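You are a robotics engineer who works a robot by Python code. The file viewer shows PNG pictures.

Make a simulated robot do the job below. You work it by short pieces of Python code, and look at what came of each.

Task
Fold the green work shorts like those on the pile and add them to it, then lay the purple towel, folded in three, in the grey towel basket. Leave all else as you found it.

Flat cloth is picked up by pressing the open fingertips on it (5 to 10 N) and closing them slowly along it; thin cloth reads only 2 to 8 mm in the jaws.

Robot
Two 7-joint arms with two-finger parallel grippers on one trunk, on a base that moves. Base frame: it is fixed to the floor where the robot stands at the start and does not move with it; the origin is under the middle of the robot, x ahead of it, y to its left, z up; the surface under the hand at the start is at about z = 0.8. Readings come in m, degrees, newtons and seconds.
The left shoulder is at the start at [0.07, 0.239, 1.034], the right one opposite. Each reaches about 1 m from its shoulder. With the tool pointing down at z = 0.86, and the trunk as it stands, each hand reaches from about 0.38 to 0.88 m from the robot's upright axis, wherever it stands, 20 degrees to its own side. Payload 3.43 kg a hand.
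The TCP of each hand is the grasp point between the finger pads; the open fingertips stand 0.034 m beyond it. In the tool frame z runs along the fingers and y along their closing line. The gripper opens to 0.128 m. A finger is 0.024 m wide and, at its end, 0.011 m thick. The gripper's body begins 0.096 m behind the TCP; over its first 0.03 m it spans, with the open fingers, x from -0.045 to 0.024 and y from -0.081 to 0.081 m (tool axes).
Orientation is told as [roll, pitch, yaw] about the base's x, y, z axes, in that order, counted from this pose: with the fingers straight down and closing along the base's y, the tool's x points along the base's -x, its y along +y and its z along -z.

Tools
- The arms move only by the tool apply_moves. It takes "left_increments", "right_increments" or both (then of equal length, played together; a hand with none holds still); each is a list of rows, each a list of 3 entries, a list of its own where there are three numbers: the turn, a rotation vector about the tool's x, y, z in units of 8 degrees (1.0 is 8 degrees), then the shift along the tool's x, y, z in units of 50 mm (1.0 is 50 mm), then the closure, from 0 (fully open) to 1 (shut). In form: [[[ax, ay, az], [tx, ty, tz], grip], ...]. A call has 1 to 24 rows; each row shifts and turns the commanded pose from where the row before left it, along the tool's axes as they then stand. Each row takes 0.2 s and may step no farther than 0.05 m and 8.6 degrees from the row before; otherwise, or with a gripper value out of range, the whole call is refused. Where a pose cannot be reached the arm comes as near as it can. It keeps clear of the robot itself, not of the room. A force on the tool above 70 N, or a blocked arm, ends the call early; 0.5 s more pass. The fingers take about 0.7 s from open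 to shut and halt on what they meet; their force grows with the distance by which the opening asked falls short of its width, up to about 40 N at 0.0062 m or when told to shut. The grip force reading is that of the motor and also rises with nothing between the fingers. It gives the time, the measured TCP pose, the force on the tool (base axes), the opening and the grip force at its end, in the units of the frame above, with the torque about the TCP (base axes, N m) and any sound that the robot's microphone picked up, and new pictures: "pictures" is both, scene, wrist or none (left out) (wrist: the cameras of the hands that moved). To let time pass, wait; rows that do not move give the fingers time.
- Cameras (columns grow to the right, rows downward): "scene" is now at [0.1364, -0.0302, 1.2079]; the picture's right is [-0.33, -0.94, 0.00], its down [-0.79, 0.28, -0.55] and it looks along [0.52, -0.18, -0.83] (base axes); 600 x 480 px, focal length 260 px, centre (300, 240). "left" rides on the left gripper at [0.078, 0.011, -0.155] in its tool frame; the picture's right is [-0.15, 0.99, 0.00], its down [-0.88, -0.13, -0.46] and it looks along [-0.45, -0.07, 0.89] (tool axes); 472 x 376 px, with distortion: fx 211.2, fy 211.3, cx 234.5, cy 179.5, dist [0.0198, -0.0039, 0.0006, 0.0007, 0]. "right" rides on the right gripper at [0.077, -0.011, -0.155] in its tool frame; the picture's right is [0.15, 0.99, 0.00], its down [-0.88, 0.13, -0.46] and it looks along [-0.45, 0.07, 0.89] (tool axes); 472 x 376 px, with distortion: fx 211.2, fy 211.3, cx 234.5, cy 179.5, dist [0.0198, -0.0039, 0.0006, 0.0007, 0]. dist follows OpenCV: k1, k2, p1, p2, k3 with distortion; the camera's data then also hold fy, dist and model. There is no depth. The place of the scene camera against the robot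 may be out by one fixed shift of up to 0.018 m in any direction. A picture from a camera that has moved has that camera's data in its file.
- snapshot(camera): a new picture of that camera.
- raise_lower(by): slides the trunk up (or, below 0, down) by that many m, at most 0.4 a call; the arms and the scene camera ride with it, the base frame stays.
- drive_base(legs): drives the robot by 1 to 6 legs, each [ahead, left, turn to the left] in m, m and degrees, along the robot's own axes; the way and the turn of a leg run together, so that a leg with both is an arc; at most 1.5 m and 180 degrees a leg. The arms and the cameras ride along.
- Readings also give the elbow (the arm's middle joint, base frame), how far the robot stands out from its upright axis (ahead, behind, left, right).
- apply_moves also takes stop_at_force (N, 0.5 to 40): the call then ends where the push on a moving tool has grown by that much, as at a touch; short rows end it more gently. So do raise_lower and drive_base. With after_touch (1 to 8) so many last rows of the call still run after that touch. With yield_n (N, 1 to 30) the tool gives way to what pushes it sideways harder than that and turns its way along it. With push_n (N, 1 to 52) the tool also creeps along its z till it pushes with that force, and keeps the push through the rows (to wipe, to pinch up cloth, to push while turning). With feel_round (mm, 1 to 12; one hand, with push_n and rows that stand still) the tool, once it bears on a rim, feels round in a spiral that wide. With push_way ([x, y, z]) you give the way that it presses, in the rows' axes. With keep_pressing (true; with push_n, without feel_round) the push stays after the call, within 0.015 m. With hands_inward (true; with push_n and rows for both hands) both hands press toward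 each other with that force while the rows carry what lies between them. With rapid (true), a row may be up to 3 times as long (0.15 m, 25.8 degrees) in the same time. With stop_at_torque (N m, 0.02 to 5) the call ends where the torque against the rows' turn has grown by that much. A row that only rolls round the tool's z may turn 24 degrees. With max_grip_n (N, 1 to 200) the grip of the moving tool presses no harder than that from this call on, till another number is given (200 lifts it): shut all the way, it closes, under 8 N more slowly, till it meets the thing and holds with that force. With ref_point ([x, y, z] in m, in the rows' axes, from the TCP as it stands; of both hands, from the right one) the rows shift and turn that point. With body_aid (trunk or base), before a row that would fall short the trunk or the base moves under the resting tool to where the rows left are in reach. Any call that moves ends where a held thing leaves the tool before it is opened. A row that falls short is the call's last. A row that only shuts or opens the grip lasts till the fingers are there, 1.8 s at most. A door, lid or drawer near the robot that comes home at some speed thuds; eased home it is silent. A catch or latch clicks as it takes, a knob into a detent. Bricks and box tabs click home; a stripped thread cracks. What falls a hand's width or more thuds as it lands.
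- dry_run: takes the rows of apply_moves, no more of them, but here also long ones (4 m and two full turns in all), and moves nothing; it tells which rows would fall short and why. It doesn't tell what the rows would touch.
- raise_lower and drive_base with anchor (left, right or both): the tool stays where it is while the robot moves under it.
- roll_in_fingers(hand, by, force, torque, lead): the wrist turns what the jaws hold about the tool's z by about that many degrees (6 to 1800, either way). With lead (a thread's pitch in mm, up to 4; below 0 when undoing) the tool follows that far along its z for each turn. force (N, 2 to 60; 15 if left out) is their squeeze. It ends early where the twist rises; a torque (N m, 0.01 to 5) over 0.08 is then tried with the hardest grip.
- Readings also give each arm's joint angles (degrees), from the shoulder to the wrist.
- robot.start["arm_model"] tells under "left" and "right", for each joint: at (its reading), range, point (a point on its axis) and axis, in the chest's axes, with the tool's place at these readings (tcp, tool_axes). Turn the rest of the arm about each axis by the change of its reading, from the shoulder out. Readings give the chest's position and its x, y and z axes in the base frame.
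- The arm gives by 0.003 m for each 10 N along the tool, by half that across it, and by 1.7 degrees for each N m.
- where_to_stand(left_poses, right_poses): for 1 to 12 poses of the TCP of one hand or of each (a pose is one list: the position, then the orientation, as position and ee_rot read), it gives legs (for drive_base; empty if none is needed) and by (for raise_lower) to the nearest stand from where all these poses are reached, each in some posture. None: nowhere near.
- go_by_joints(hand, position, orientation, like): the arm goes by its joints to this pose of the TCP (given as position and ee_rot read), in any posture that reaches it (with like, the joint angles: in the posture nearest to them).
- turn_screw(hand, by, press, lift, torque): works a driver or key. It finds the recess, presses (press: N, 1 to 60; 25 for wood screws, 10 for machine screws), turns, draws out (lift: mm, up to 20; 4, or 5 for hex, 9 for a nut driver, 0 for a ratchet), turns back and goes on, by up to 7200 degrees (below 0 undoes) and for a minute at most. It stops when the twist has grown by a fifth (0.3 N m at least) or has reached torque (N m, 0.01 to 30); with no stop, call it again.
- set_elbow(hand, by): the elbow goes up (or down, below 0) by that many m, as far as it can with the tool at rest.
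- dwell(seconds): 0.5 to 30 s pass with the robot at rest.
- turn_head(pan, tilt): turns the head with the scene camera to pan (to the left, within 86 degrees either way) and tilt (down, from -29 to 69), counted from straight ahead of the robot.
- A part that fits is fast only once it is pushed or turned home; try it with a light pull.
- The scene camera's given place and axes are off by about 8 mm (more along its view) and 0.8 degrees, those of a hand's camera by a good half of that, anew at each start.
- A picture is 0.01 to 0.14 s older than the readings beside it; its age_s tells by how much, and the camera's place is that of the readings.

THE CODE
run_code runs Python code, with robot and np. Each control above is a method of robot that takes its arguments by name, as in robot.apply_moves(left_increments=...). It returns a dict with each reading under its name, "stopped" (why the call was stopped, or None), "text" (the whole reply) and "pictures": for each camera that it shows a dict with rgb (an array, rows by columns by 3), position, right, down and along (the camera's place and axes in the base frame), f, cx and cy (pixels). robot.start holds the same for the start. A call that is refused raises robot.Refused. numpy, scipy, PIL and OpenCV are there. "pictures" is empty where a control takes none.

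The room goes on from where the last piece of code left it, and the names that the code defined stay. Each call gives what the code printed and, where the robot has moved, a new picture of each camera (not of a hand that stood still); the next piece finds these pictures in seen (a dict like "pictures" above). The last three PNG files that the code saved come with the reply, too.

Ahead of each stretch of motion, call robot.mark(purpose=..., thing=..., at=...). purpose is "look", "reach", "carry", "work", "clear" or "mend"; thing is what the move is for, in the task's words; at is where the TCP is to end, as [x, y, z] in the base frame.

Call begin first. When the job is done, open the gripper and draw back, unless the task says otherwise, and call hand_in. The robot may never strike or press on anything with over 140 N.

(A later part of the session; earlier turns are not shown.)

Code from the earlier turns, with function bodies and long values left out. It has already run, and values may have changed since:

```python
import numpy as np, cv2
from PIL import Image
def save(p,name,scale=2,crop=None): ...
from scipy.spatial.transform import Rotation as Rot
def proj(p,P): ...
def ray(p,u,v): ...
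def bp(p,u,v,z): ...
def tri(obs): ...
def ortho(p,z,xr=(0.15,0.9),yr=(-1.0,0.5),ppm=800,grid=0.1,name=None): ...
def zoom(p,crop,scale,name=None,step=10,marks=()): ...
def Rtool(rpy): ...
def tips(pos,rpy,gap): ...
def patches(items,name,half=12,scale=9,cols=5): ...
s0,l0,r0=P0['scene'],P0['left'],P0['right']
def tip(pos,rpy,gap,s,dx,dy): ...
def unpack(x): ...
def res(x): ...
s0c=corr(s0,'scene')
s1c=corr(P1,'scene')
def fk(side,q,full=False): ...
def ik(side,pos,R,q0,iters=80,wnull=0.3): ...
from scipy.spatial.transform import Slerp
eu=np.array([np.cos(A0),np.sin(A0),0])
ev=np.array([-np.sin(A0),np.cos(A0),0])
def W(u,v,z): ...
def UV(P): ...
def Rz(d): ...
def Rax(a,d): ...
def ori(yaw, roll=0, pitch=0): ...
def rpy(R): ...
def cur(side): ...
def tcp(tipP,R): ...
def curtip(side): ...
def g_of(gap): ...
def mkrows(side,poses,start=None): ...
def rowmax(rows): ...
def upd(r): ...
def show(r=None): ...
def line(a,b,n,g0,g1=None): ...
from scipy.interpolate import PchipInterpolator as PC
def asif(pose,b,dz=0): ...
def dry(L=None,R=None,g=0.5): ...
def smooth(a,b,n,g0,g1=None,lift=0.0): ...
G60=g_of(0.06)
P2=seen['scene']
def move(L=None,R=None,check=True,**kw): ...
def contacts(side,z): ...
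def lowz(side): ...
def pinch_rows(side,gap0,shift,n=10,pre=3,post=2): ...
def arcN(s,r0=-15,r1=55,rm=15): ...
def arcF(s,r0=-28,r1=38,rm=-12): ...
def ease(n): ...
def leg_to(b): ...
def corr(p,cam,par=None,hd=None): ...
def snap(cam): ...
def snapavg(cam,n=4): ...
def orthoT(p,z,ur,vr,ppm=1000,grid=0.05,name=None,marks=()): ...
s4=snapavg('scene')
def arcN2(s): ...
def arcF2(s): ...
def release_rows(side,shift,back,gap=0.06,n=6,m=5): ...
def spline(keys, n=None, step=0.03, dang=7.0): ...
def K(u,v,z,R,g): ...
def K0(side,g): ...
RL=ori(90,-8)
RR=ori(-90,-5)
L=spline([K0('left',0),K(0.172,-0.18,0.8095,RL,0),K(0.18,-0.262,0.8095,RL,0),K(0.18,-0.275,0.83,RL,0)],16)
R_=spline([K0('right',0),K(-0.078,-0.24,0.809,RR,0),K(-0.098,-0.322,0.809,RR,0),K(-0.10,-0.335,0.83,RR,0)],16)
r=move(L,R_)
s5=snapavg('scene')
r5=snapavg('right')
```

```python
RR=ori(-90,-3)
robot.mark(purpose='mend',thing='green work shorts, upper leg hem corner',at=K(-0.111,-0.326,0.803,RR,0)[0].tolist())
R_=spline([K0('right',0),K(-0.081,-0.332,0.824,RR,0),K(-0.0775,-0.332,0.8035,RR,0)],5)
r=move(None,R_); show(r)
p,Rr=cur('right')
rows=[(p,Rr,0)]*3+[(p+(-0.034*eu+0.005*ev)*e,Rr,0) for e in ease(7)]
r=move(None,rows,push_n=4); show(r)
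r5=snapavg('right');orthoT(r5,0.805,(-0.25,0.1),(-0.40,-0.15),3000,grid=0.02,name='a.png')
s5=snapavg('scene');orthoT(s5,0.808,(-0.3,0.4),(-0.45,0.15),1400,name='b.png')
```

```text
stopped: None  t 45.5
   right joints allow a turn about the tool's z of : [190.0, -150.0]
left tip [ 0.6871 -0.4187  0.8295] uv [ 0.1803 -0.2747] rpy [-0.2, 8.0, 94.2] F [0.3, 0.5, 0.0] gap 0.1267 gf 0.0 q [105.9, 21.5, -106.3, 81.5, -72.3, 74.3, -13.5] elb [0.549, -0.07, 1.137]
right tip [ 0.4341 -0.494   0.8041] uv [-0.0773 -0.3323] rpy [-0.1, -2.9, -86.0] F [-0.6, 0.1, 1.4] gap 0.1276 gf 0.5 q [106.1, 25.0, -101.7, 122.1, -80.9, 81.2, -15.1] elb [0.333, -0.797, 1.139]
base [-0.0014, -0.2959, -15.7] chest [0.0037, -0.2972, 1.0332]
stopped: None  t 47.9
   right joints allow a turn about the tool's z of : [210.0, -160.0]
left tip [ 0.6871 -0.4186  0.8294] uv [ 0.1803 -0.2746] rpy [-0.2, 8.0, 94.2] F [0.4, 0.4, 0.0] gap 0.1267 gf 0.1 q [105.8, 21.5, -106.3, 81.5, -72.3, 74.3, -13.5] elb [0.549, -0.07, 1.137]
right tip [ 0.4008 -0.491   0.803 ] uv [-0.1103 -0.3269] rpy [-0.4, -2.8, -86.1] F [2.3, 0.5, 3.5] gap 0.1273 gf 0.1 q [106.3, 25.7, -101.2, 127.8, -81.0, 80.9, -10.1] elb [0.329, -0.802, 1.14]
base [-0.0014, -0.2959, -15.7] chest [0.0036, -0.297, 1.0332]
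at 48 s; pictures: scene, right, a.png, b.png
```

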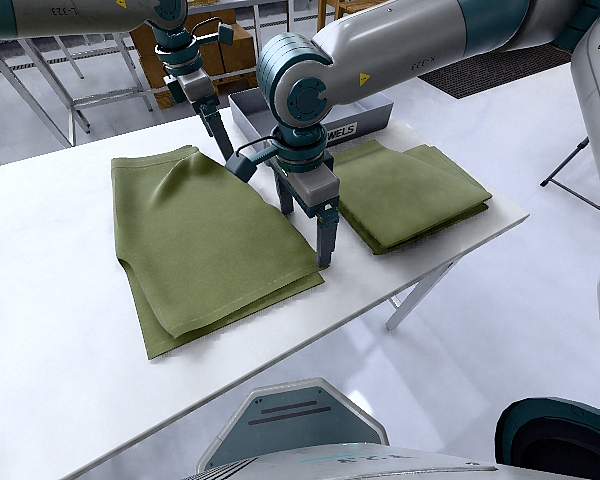

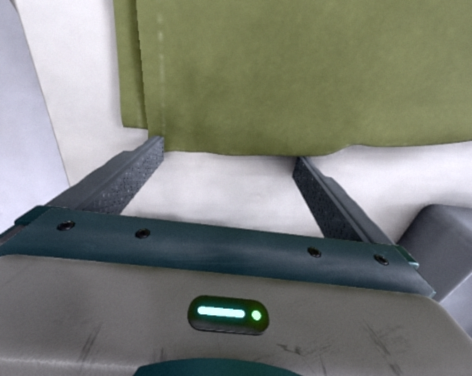

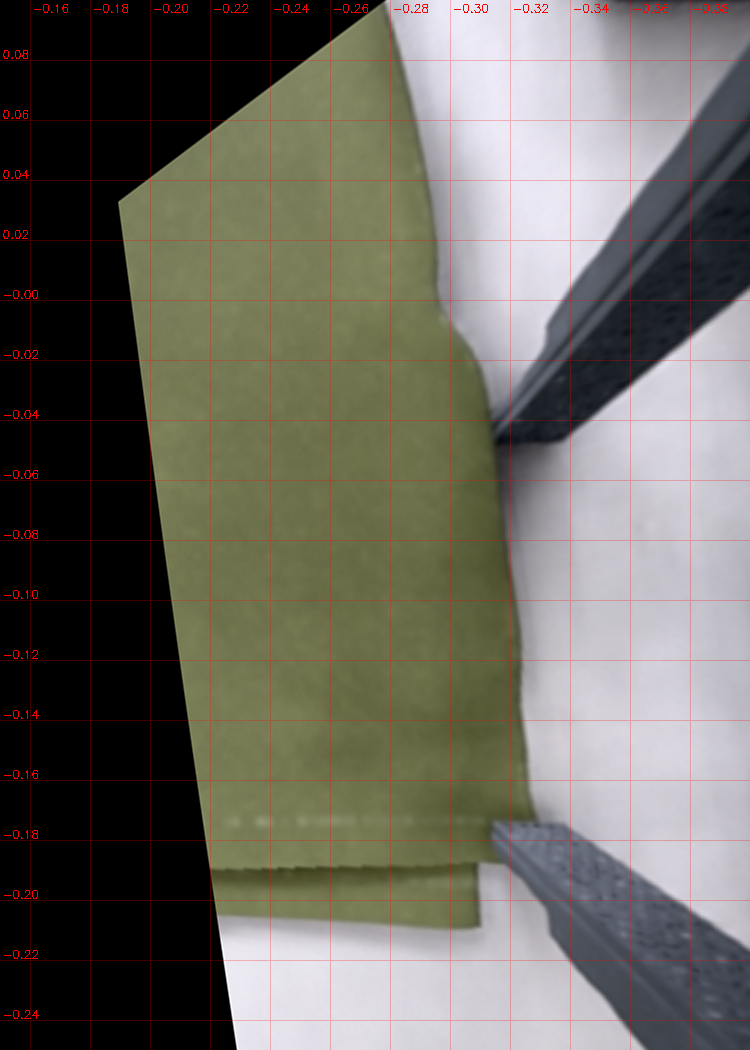

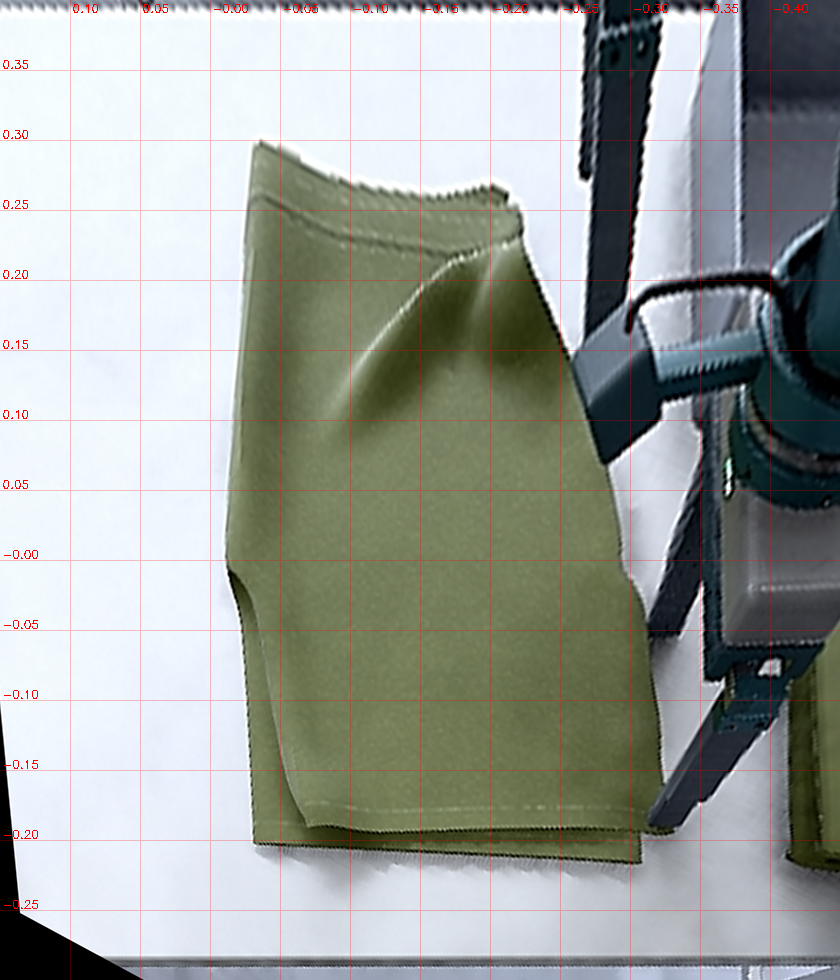

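```python
l5=snapavg('left')
orthoT(l5,0.812,(0.05,0.33),(-0.36,-0.12),3500,grid=0.02,name='a.png')
zoom(s5,(130,130,250,230),8,'b.png')
```

```text
at 48 s; pictures: a.png, b.png
```

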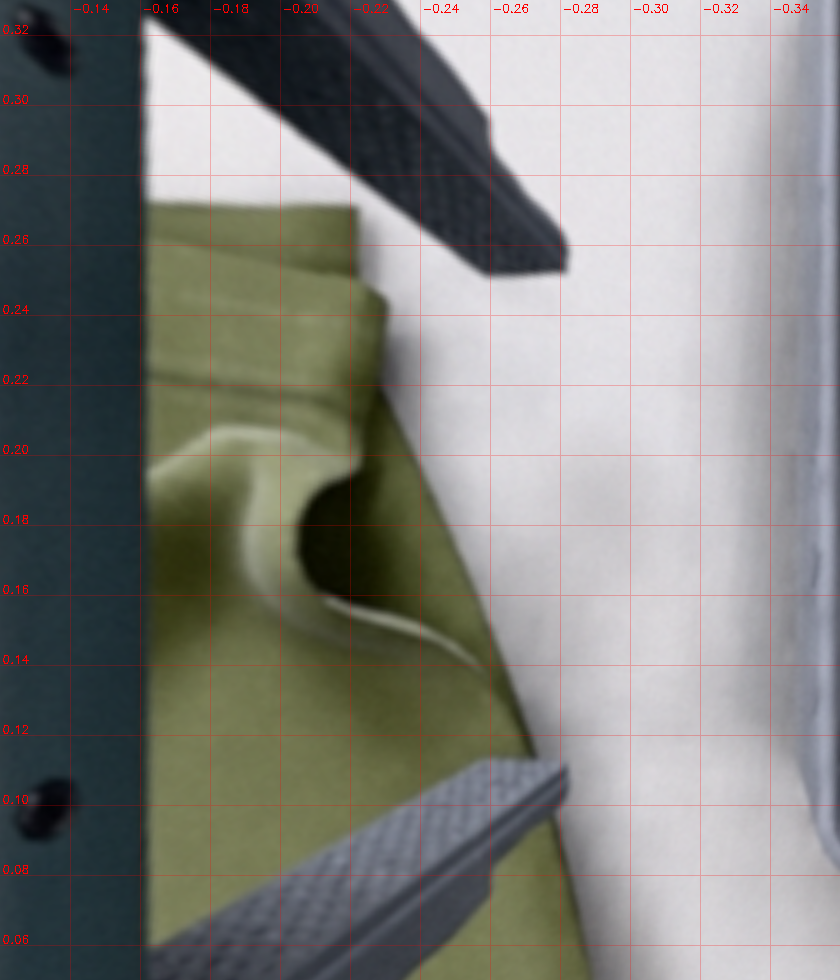

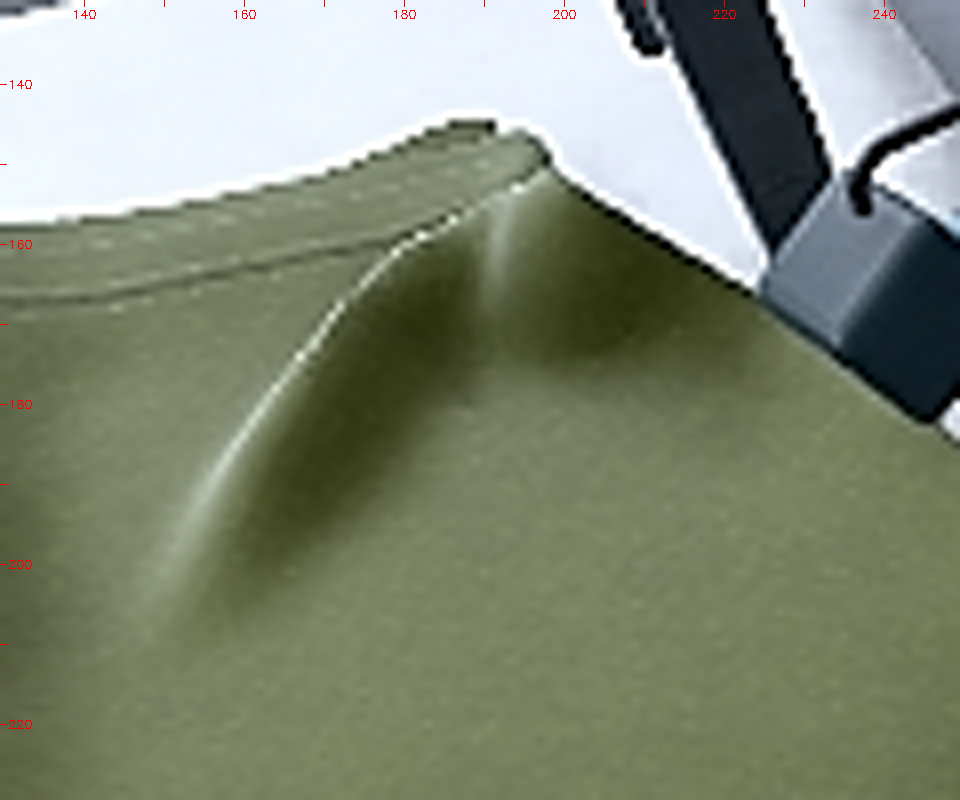

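```python
RL=ori(90,0)
G8=g_of(0.0)
L=spline([K0('left',0),K(0.205,-0.255,0.858,ori(90,-4),0.5),K(0.233,-0.205,0.845,RL,1),K(0.235,-0.20,0.8085,RL,1)],10)
robot.mark(purpose='mend',thing='green work shorts, hold the waistband',at=L[-1][0].tolist())
r=move(L,None)
p,Rl=cur('left')
r=move([(p,Rl,1)]*4,None,push_n=6,keep_pressing=True); show(r)
p,Rr=cur('right')
robot.mark(purpose='mend',thing='green work shorts, upper leg hem corner',at=(p-0.033*eu+0.004*ev).tolist())
rows=[(p+(-0.033*eu+0.004*ev)*e,Rr,0) for e in ease(8)]
r=move(None,rows,push_n=4); show(r)
r5=snapavg('right');orthoT(r5,0.805,(-0.27,0.1),(-0.40,-0.15),3000,grid=0.02,name='a.png')
s5=snapavg('scene');orthoT(s5,0.808,(-0.3,0.4),(-0.45,0.15),1400,name='b.png')
```

```text
stopped: None  t 51.6
   left_mean force : [0.11, -0.54, 2.6]
   left_still pressing with : 6
   right_mean force : [2.03, 0.45, 3.47]
   left joints allow a turn about the tool's z of : [150.0, -210.0]
left tip [ 0.7364 -0.3406  0.8068] uv [ 0.235  -0.2002] rpy [0.1, 0.0, 93.8] F [0.0, -0.9, 4.0] gap 0.0 gf 30.7 q [104.8, 23.1, -110.3, 73.6, -72.9, 80.4, -23.7] elb [0.551, -0.058, 1.126]
right tip [ 0.4005 -0.4911  0.803 ] uv [-0.1106 -0.327 ] rpy [-0.4, -2.8, -86.1] F [2.3, 0.1, 3.3] gap 0.1273 gf 0.1 q [106.2, 25.7, -101.2, 127.8, -81.1, 80.8, -10.1] elb [0.329, -0.802, 1.14]
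base [-0.0014, -0.2959, -15.7] chest [0.0034, -0.297, 1.0334]
stopped: None  t 53.9
   left_still pressing with : 6
   right joints allow a turn about the tool's z of : [180.0, -170.0]
left tip [ 0.7364 -0.3407  0.8063] uv [ 0.235  -0.2003] rpy [0.1, 0.0, 93.8] F [-0.2, -0.6, 6.5] gap 0.0 gf 31.2 q [104.7, 23.1, -110.2, 73.6, -72.9, 80.4, -23.7] elb [0.551, -0.058, 1.126]
right tip [ 0.3674 -0.4897  0.8031] uv [-0.1435 -0.3233] rpy [-0.3, -2.8, -86.2] F [2.5, 0.4, 4.1] gap 0.1273 gf 0.1 q [106.6, 26.3, -100.6, 133.5, -81.3, 80.5, -4.8] elb [0.326, -0.805, 1.142]
base [-0.0014, -0.2959, -15.7] chest [0.0031, -0.2969, 1.0334]
at 54 s; pictures: scene, right, left, a.png, b.png
```

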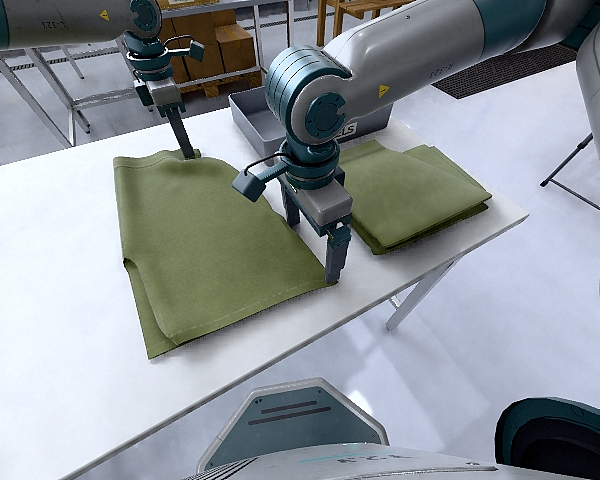

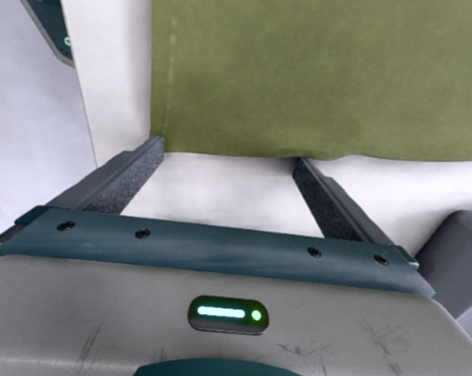

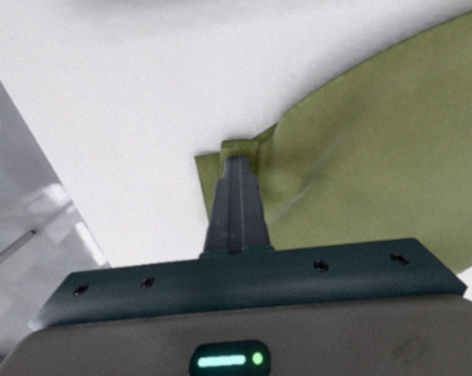

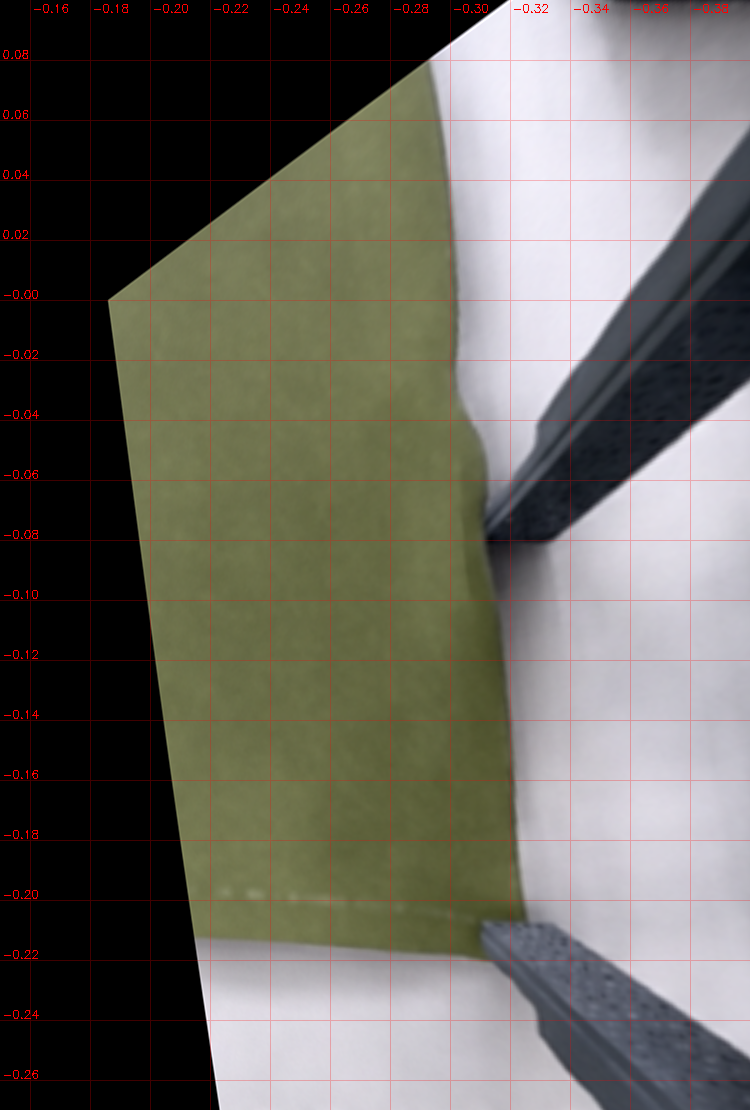

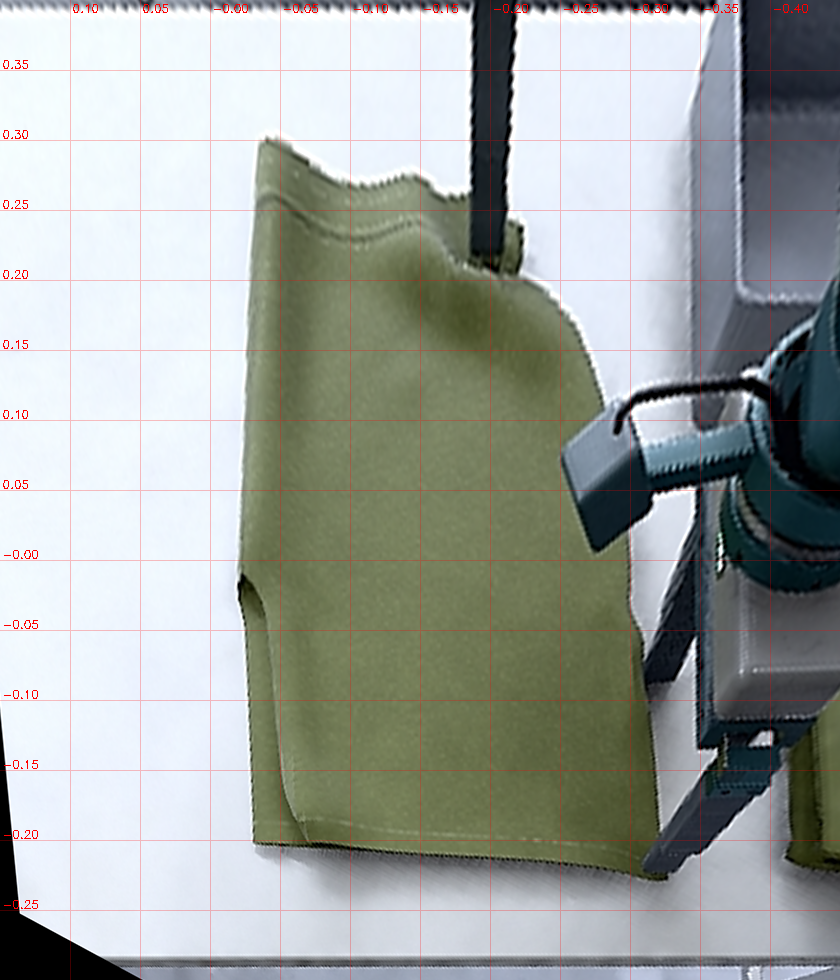

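```python
def ori2(yaw,roll,pitch=0,psi=0): return Rz(psi)@Rax(ev,-pitch)@ori(yaw,roll)
VL,VR=-0.465,-0.665
def lay(u,z,pitch,roll=15):
    RL=ori2(90,-roll,pitch);RR=ori2(-90,roll,pitch)
    return (tcp(W(u,VL,z),RL),RL),(tcp(W(u,VR,z),RR),RR)
RL=ori2(90,-15,0,-3.2);RR=ori2(-90,15,0,-3.2)
gl=lambda z:(tcp(W(0.007,-0.060,z),RL),RL); gr=lambda z:(tcp(W(-0.007,-0.262,z),RR),RR)
print(dry([K(0.23,-0.19,0.86,ori(90,0),0),gl(0.86),gl(0.81),gl(0.95),gl(1.12)],[K(-0.14,-0.32,0.85,ori(-90,0),0),gr(0.86),gr(0.81),gr(0.95),gr(1.12)]))
path=[(0.065,1.10,30),(0.03,1.05,38),(-0.04,0.975,50),(-0.11,0.905,62),(-0.185,0.845,72)]
for C in [(-0.18,-0.77,4),(-0.24,-0.775,4),(-0.30,-0.78,4)]:
    for dz in (0,0.1):
        LL=[gl(1.12)]+[asif(lay(*p)[0],C,dz) for p in path];RRr=[gr(1.12)]+[asif(lay(*p)[1],C,dz) for p in path]
        print(C,dz,dry(LL,RRr))
print(bp(s4,543,184,0))
```

```text
every row is in reach
(-0.18, -0.77, 4) 0 left hand would fall short: row 5, 6 (row 5: joint 4 at its end (1 is at the shoulder); short by 0.008 m and 1.0 degrees; the last pose is in reach with the trunk moved by 0.15 m; with body_aid the robot looks for a place from which the rows are in reach)
right hand would fall short: row 5, 6 (row 5: joint 4 at its end (1 is at the shoulder); short by 0.008 m and 1.0 degrees; the last pose is in reach with the trunk moved by 0.15 m; with body_aid the robot looks for a place from which the rows are in reach)
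(-0.18, -0.77, 4) 0.1 left hand would fall short: row 5, 6 (row 5: joint 5 at its end (1 is at the shoulder); short by 0.023 m and 3.0 degrees; the last pose is in reach with the trunk moved by 0.05 m; with body_aid the robot looks for a place from which the rows are in reach)
right hand would fall short: row 5, 6 (row 5: joint 5 at its end (1 is at the shoulder); short by 0.023 m and 3.0 degrees; the last pose is in reach with the trunk moved by 0.05 m; with body_aid the robot looks for a place from which the rows are in reach)
(-0.24, -0.775, 4) 0 left hand would fall short: row 6 (row 6: joint 5 at its end (1 is at the shoulder); short by 0.065 m and 6.0 degrees; the last pose is in reach with the trunk moved by 0.05 m; with body_aid the robot looks for a place from which the rows are in reach)
right hand would fall short: row 6 (row 6: joint 5 at its end (1 is at the shoulder); short by 0.065 m and 6.0 degrees; the last pose is in reach with the trunk moved by 0.05 m; with body_aid the robot looks for a place from which the rows are in reach)
(-0.24, -0.775, 4) 0.1 left hand would fall short: row 5, 6 (row 5: joint 5 at its end (1 is at the shoulder); short by 0.016 m and 2.0 degrees; another posture of the arm reaches the last pose; with body_aid the robot looks for a place from which the rows are in reach)
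right hand would fall short: row 5, 6 (row 5: joint 5 at its end (1 is at the shoulder); short by 0.016 m and 2.0 degrees; another posture of the arm reaches the last pose; with body_aid the robot looks for a place from which the rows are in reach)
(-0.3, -0.78, 4) 0 left hand would fall short: row 6 (row 6: joint 5 at its end (1 is at the shoulder); short by 0.055 m and 5.0 degrees; another posture of the arm reaches the last pose; with body_aid the robot looks for a place from which the rows are in reach)
right hand would fall short: row 6 (row 6: joint 5 at its end (1 is at the shoulder); short by 0.055 m and 5.0 degrees; another posture of the arm reaches the last pose; with body_aid the robot looks for a place from which the rows are in reach)
(-0.3, -0.78, 4) 0.1 left hand would fall short: row 5, 6 (row 5: joint 5 at its end (1 is at the shoulder); short by 0.007 m and 1.0 degrees; another posture of the arm reaches the last pose; with body_aid the robot looks for a place from which the rows are in reach)
right hand would fall short: row 5, 6 (row 5: joint 5 at its end (1 is at the shoulder); short by 0.006 m and 1.0 degrees; another posture of the arm reaches the last pose; with body_aid the robot looks for a place from which the rows are in reach)
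[ 0.6609 -2.3853  0.    ]
at 54 s; pictures: scene
```

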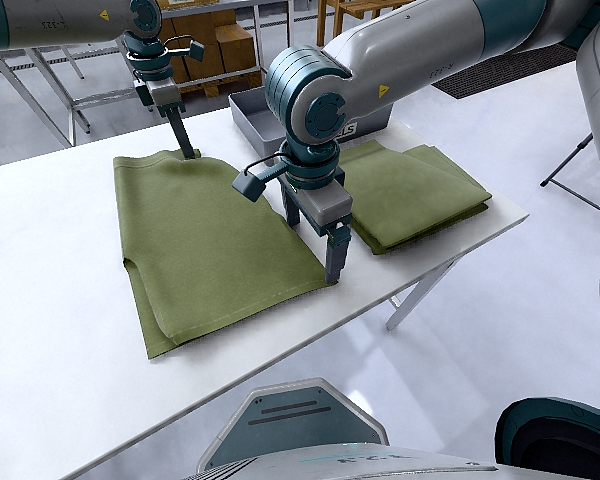

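```python
import re
for roll in (15,25):
  for C in [(-0.24,-0.775,4),(-0.32,-0.78,4)]:
    for dz in (-0.12,-0.05,0):
        pth=[(0.065,1.10,35),(0.03,1.05,40),(-0.04,0.975,48),(-0.11,0.905,55),(-0.185,0.845,60),(-0.185,0.845,66),(-0.185,0.845,72),(-0.23,0.865,72)]
        LL=[gl(1.12)]+[asif(lay(*p,roll)[0],C,dz) for p in pth];RRr=[gr(1.12)]+[asif(lay(*p,roll)[1],C,dz) for p in pth]
        t=dry(LL,RRr)
        print(roll,C,dz,[x[:110] for x in t.split('\n')])
```

```text
15 (-0.24, -0.775, 4) -0.12 ['left hand would fall short: row 6, 7, 8, 9 (row 6: joint 4 at its end (1 is at the shoulder); short by 0.012 m', 'right hand would fall short: row 6, 7, 8, 9 (row 6: joint 4 at its end (1 is at the shoulder); short by 0.011 ']
15 (-0.24, -0.775, 4) -0.05 ['left hand would fall short: row 6, 7, 8, 9 (row 6: joint 4 at its end (1 is at the shoulder); short by 0.021 m', 'right hand would fall short: row 6, 7, 8, 9 (row 6: joint 4 at its end (1 is at the shoulder); short by 0.02 m']
15 (-0.24, -0.775, 4) 0 ['left hand would fall short: row 6, 7, 8, 9 (row 6: joint 4 at its end (1 is at the shoulder); short by 0.017 m', 'right hand would fall short: row 6, 7, 8, 9 (row 6: joint 4 at its end (1 is at the shoulder); short by 0.016 ']
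15 (-0.32, -0.78, 4) -0.12 ['left hand would fall short: row 2, 9 (row 2: the arm is stretched; short by 0.048 m and 4.0 degrees; the last ', 'right hand would fall short: row 2, 9 (row 2: the arm is stretched; short by 0.066 m and 6.0 degrees; the last']
15 (-0.32, -0.78, 4) -0.05 ['left hand would fall short: row 8, 9 (row 8: joint 5 at its end (1 is at the shoulder); short by 0.003 m and 5', 'right hand would fall short: row 8, 9 (row 8: joint 5 at its end (1 is at the shoulder); short by 0.003 m and ']
15 (-0.32, -0.78, 4) 0 ['left hand would fall short: row 7, 8, 9 (row 7: joint 5 at its end (1 is at the shoulder); short by 0.002 m an', 'right hand would fall short: row 7, 8, 9 (row 7: joint 5 at its end (1 is at the shoulder); short by 0.002 m a']
25 (-0.24, -0.775, 4) -0.12 ['left hand would fall short: row 6, 7, 8, 9 (row 6: joint 4 at its end (1 is at the shoulder); short by 0.007 m', 'right hand would fall short: row 6, 7, 8, 9 (row 6: joint 4 at its end (1 is at the shoulder); short by 0.006 ']
25 (-0.24, -0.775, 4) -0.05 ['left hand would fall short: row 6, 7, 8, 9 (row 6: joint 4 at its end (1 is at the shoulder); short by 0.013 m', 'right hand would fall short: row 6, 7, 8, 9 (row 6: joint 4 at its end (1 is at the shoulder); short by 0.012 ']
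25 (-0.24, -0.775, 4) 0 ['left hand would fall short: row 6, 7, 8, 9 (row 6: joint 4, 5 at its end (1 is at the shoulder); short by 0.00', 'right hand would fall short: row 6, 7, 8, 9 (row 6: joint 4, 5 at its end (1 is at the shoulder); short by 0.0']
25 (-0.32, -0.78, 4) -0.12 ['left hand would fall short: row 2 (row 2: the arm is stretched; short by 0.047 m and 4.0 degrees; another post', 'right hand would fall short: row 2 (row 2: the arm is stretched; short by 0.062 m and 6.0 degrees; another pos']
25 (-0.32, -0.78, 4) -0.05 ['every row is in reach']
25 (-0.32, -0.78, 4) 0 ['every row is in reach']
at 54 s; pictures: scene
```

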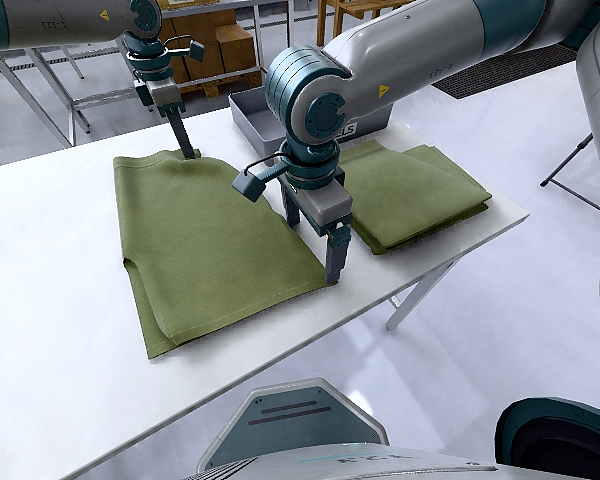

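```python
RL=ori2(90,-25,0,-3.2);RR=ori2(-90,25,0,-3.2)
G70=g_of(0.07)
uL,vL,uR,vR=0.006,-0.068,-0.006,-0.258
tl,_=curtip('left');tr,_=curtip('right')
a=UV(tl);b=UV(tr)
L=spline([K0('left',1),K(a[0]-0.005,a[1]+0.003,0.845,ori(90,-3),1),K(0.11,-0.11,0.875,ori2(90,-18,0,-2),0.7),K(uL,vL,0.845,RL,G70)],15)
R_=spline([K0('right',0),K(b[0]+0.004,b[1],0.835,ori(-90,0),0),K(-0.07,-0.29,0.862,ori2(-90,15,0,-2),0.2),K(uR,vR,0.84,RR,G70)],15)
robot.mark(purpose='reach',thing='green work shorts, crotch line',at=R_[-1][0].tolist())
r=move(L,R_); show(r)
s5=snapavg('scene');orthoT(s5,0.808,(-0.3,0.4),(-0.45,0.15),1400,name='a.png')
l5=snapavg('left');r5=snapavg('right')
mk=[UV(x)[:2] for s in('left','right') for x in contacts(s,0.806)]
Image.fromarray(np.hstack([orthoT(p,0.808,(-0.27,0.32),(-0.36,0.04),1500,marks=mk) for p in(l5,r5)])).save('b.png')
```

```text
stopped: None  t 58.3
   left joints allow a turn about the tool's z of : [160.0, -180.0]
   right joints allow a turn about the tool's z of : [250.0, -140.0]
left tip [ 0.4986 -0.2233  0.8422] uv [ 0.0059 -0.0666] rpy [0.1, 25.0, 90.9] F [0.7, 0.2, 0.0] gap 0.0699 gf 0.1 q [111.6, 65.0, -105.4, 134.5, -78.2, 61.9, -6.0] elb [0.425, 0.222, 1.103]
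right tip [ 0.4987 -0.4143  0.8386] uv [-0.0072 -0.2572] rpy [0.3, 24.9, -88.6] F [0.7, -0.1, -0.1] gap 0.0705 gf 0.1 q [96.5, 28.5, -90.3, 110.0, -72.8, 68.2, -27.7] elb [0.328, -0.821, 1.078]
base [-0.0014, -0.2959, -15.7] chest [0.0031, -0.296, 1.0333]
at 58 s; pictures: scene, right, left, a.png, b.png
```

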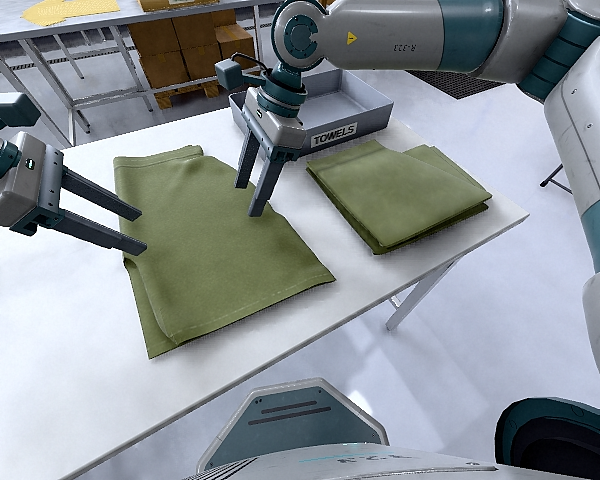

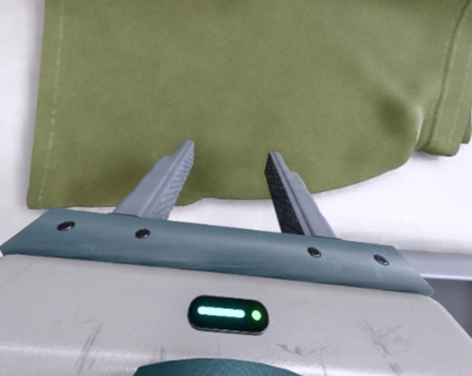

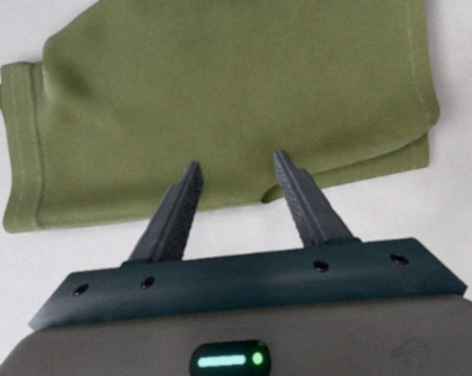

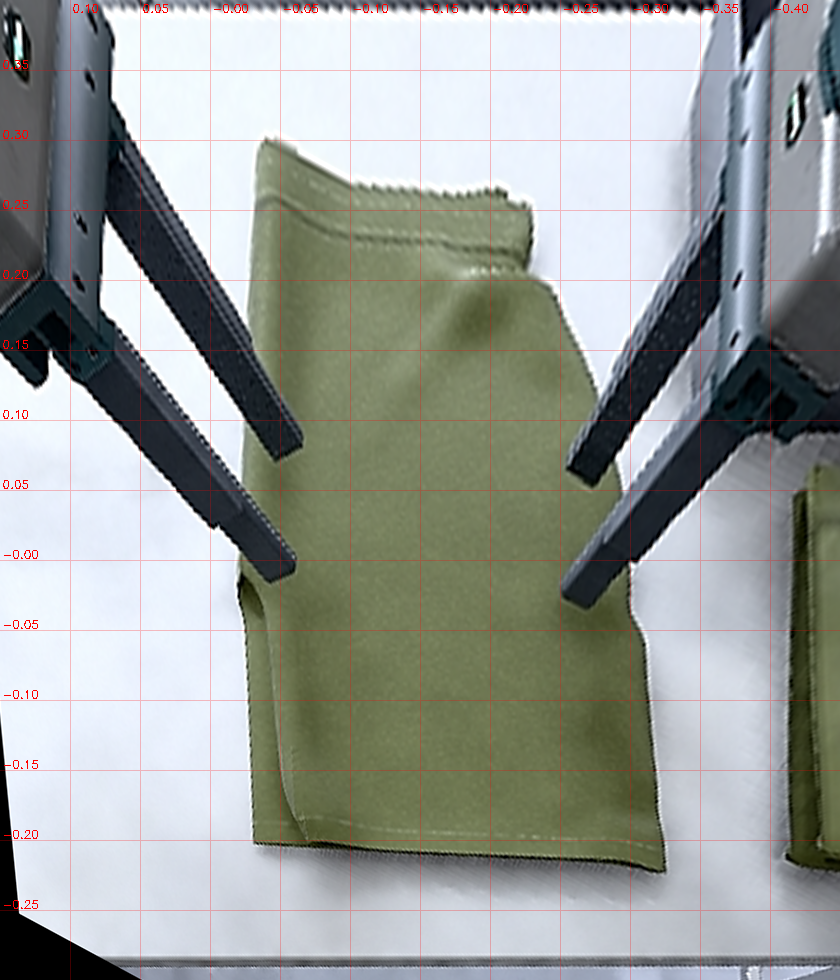

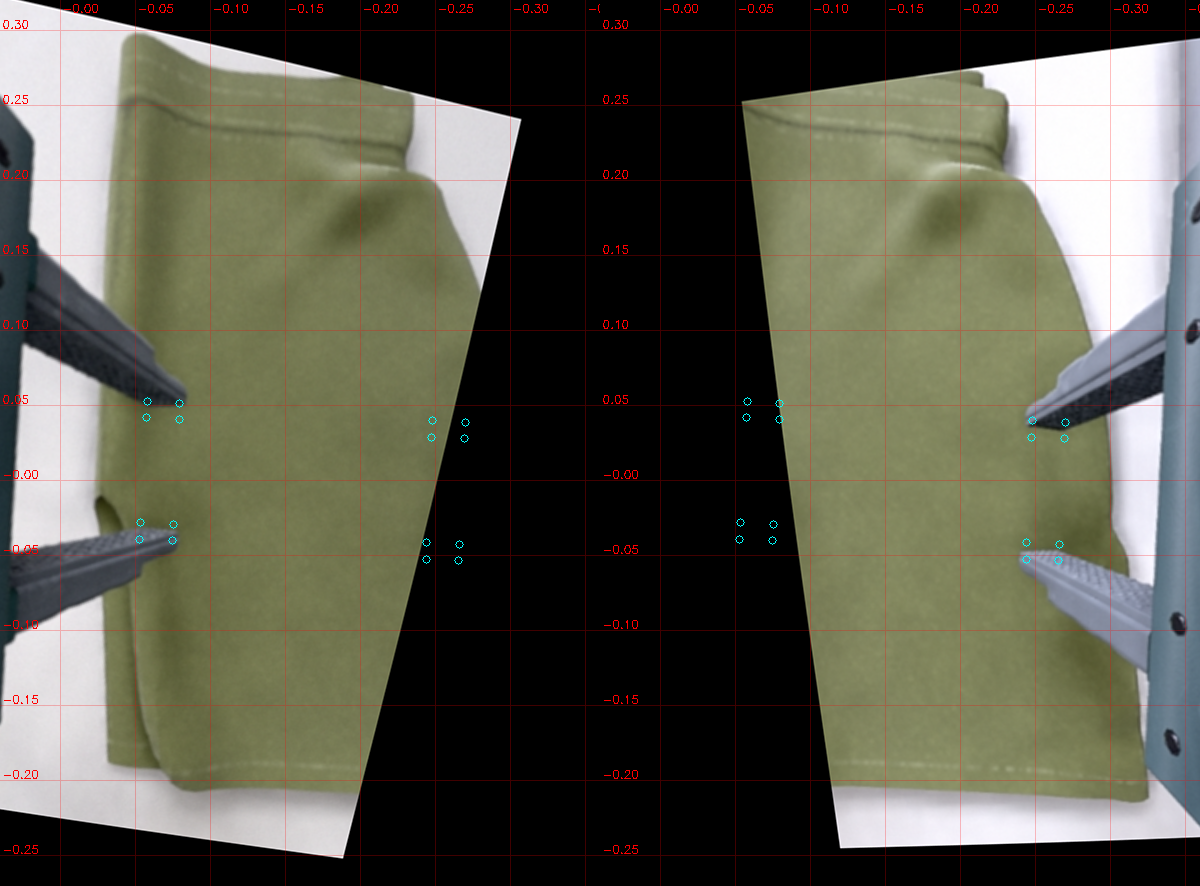

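```python
uL,vL,uR,vR=0.011,-0.071,0.0,-0.259
zt=0.8065+0.012*np.sin(np.radians(25))
L=spline([K0('left',G70),K(uL,vL,zt,RL,G70)],5);R_=spline([K0('right',G70),K(uR,vR,zt,RR,G70)],5)
robot.mark(purpose='reach',thing='green work shorts, pinch at the crotch line',at=R_[-1][0].tolist())
r=move(L,R_); show(r)
r=move(pinch_rows('left',0.07,np.zeros(3),n=11,pre=4,post=3),pinch_rows('right',0.07,np.zeros(3),n=11,pre=4,post=3),push_n=8)
show(r);print(lowz('left'),lowz('right'))
s5=snapavg('scene');zoom(s5,(70,125,350,365),4,'a.png')
```

```text
stopped: None  t 60.3
   left joints allow a turn about the tool's z of : [160.0, -180.0]
   right joints allow a turn about the tool's z of : [250.0, -140.0]
left tip [ 0.5041 -0.2284  0.8117] uv [ 0.011  -0.0722] rpy [0.1, 24.9, 90.9] F [0.3, 1.0, 0.7] gap 0.0699 gf 0.1 q [107.6, 64.1, -106.6, 134.0, -82.8, 59.4, -5.4] elb [0.434, 0.216, 1.09]
right tip [ 0.5054 -0.4162  0.8121] uv [-0.0007 -0.2596] rpy [0.2, 24.8, -89.2] F [0.4, -0.4, 0.7] gap 0.0705 gf 0.1 q [94.2, 28.4, -91.5, 109.3, -75.3, 66.9, -28.2] elb [0.33, -0.821, 1.062]
base [-0.0014, -0.2959, -15.7] chest [0.0031, -0.296, 1.0333]
stopped: stopped in row 12 (left hand): the held thing left the tool; the commanded pose is now the measured one  t 64.7
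   left_mean force : [0.62, 1.38, 6.45]
   right_mean force : [0.53, -0.86, 7.0]
   left joints allow a turn about the tool's z of : [160.0, -180.0]
   right joints allow a turn about the tool's z of : [250.0, -140.0]
   stopped in row 12 (left hand) : the held thing left the tool; the commanded pose is now the measured one
left tip [ 0.5046 -0.2313  0.8102] uv [ 0.0113 -0.0751] rpy [-0.1, 25.1, 90.4] F [0.3, 1.1, 2.1] gap 0.0174 gf 1.4 q [107.0, 63.7, -106.2, 133.8, -83.2, 59.2, -5.6] elb [0.436, 0.214, 1.088]
right tip [ 0.5069 -0.4127  0.8102] uv [ 0.001  -0.2562] rpy [-0.1, 25.0, -89.4] F [0.3, -0.3, 1.9] gap 0.0165 gf 2.0 q [93.9, 27.9, -91.4, 108.7, -75.2, 66.9, -28.2] elb [0.332, -0.818, 1.059]
base [-0.0014, -0.2959, -15.7] chest [0.0029, -0.2959, 1.0331]
0.8050891785117398 0.805083713292705
at 65 s; pictures: scene, right, left, a.png
```

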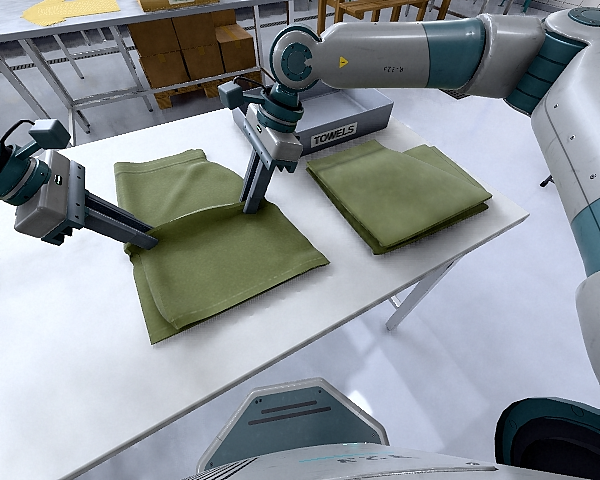

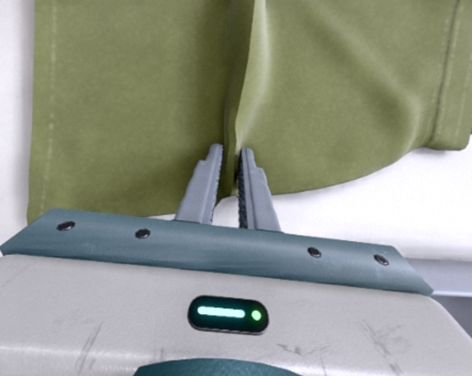

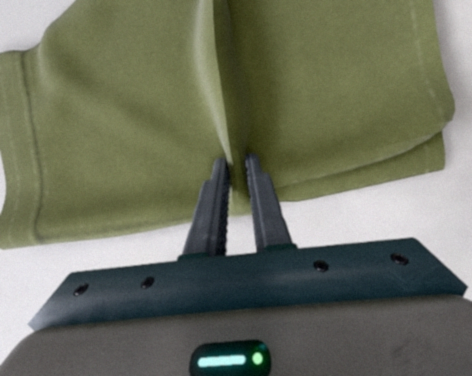

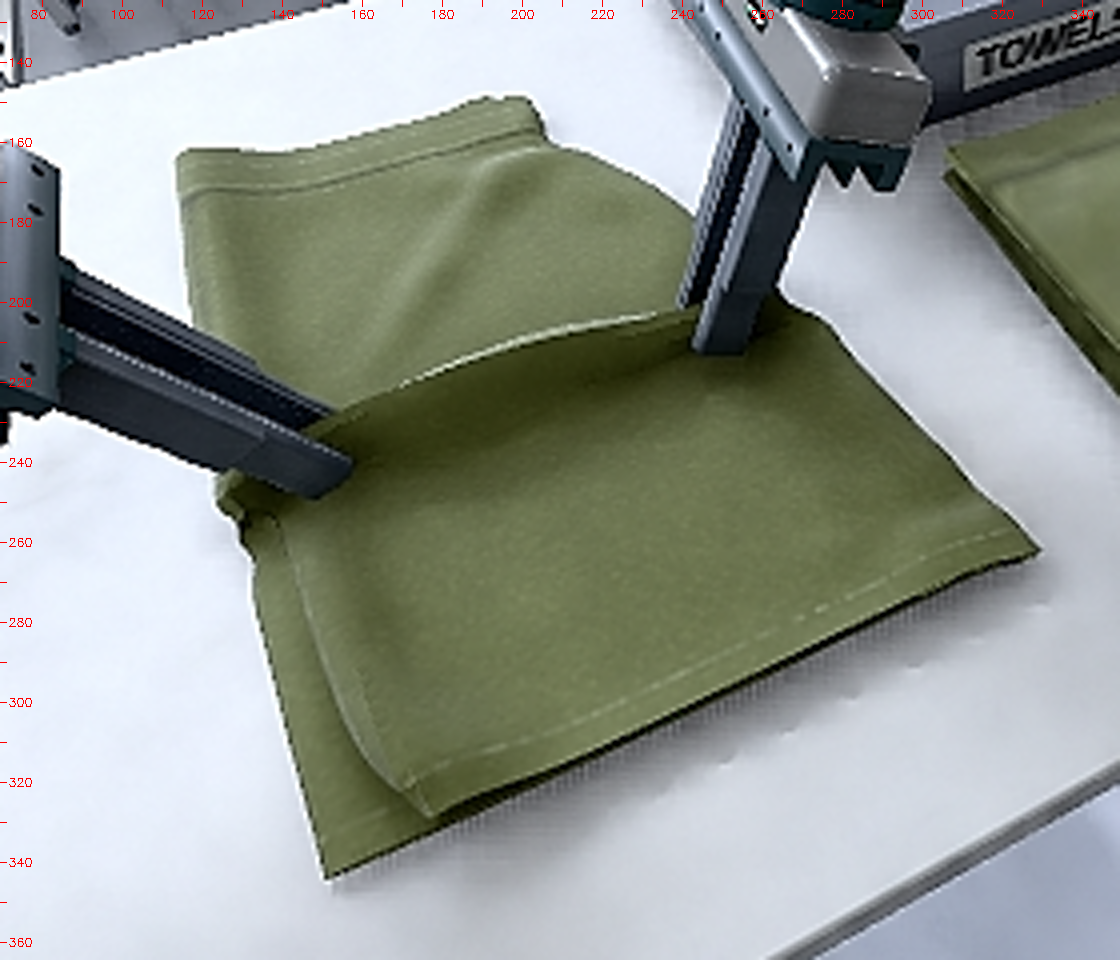

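```python
def fin(side):
    p,R=cur(side); return [(p,R,g_of(g)) for g in (0.017,0.017,0.011,0.005,0,0,0,0)]
r=move(fin('left'),fin('right'),push_n=7)
show(r);print(lowz('left'),lowz('right'))
```

```text
stopped: None  t 67.2
   left_mean force : [-0.21, 1.3, 7.11]
   right_mean force : [0.47, -0.96, 7.01]
   left joints allow a turn about the tool's z of : [160.0, -180.0]
   right joints allow a turn about the tool's z of : [250.0, -140.0]
left tip [ 0.5037 -0.2322  0.8096] uv [ 0.0104 -0.0759] rpy [-0.2, 25.3, 90.4] F [-0.6, 1.3, 7.4] gap 0.007 gf 21.9 q [106.7, 63.7, -106.2, 133.9, -83.5, 58.9, -5.5] elb [0.436, 0.214, 1.087]
right tip [ 0.5067 -0.4112  0.8094] uv [ 0.001  -0.2547] rpy [0.0, 25.1, -89.4] F [0.7, -0.6, 7.4] gap 0.0078 gf 26.3 q [93.6, 27.7, -91.4, 108.6, -75.5, 66.7, -28.1] elb [0.333, -0.817, 1.058]
base [-0.0014, -0.2959, -15.7] chest [0.0019, -0.2959, 1.0334]
0.8043873265852607 0.8043202677606766
at 67 s; pictures: scene, right, left
```

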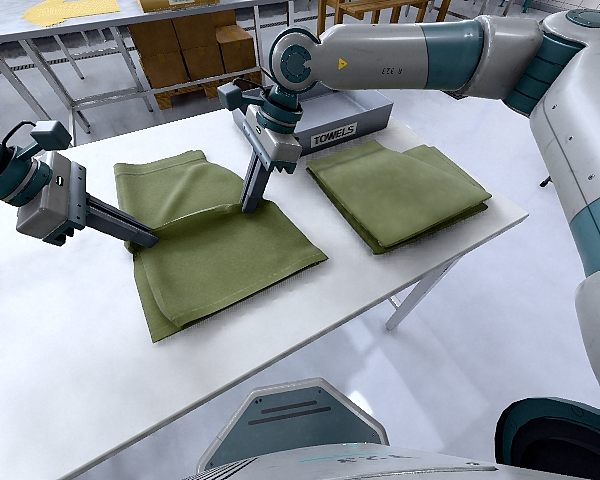

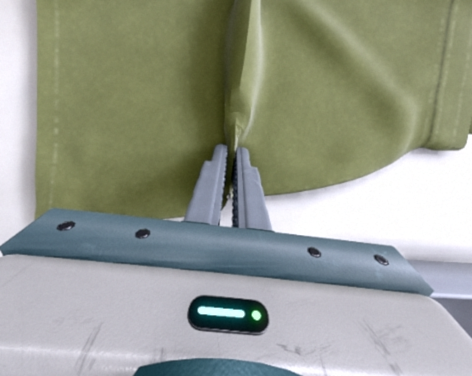

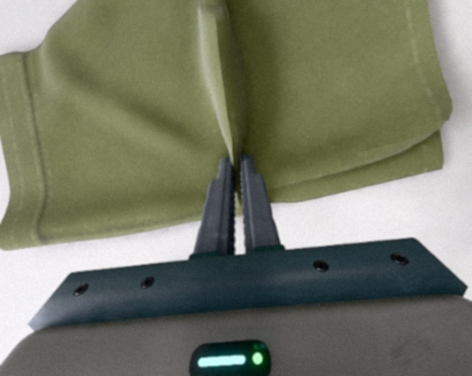

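```python
robot.mark(purpose='carry',thing='green work shorts to the pile',at=K(0,-0.259,0.90,RR,1)[0].tolist())
L=spline([K0('left',1),K(0.011,-0.0715,0.90,RL,1)],7);R_=spline([K0('right',1),K(0.0,-0.2585,0.90,RR,1)],7)
r=move(L,R_); show(r)
s5=snapavg('scene');zoom(s5,(70,105,350,365),4,'a.png')
```

```text
stopped: None  t 69.1
   left joints allow a turn about the tool's z of : [170.0, -180.0]
   right joints allow a turn about the tool's z of : [250.0, -150.0]
left tip [ 0.5047 -0.2285  0.8976] uv [ 0.0116 -0.0722] rpy [0.2, 24.6, 90.6] F [0.5, -0.8, -1.6] gap 0.0067 gf 21.6 q [115.6, 63.1, -100.3, 130.9, -70.2, 67.7, -7.1] elb [0.428, 0.214, 1.124]
right tip [ 0.5058 -0.4143  0.8969] uv [-0.0002 -0.2577] rpy [-0.2, 25.1, -89.5] F [0.5, 1.2, -0.1] gap 0.0078 gf 26.3 q [100.0, 27.7, -85.9, 106.7, -67.6, 73.3, -27.7] elb [0.328, -0.815, 1.104]
base [-0.0014, -0.2959, -15.7] chest [0.0032, -0.296, 1.0327]
at 69 s; pictures: scene, right, left, a.png
```

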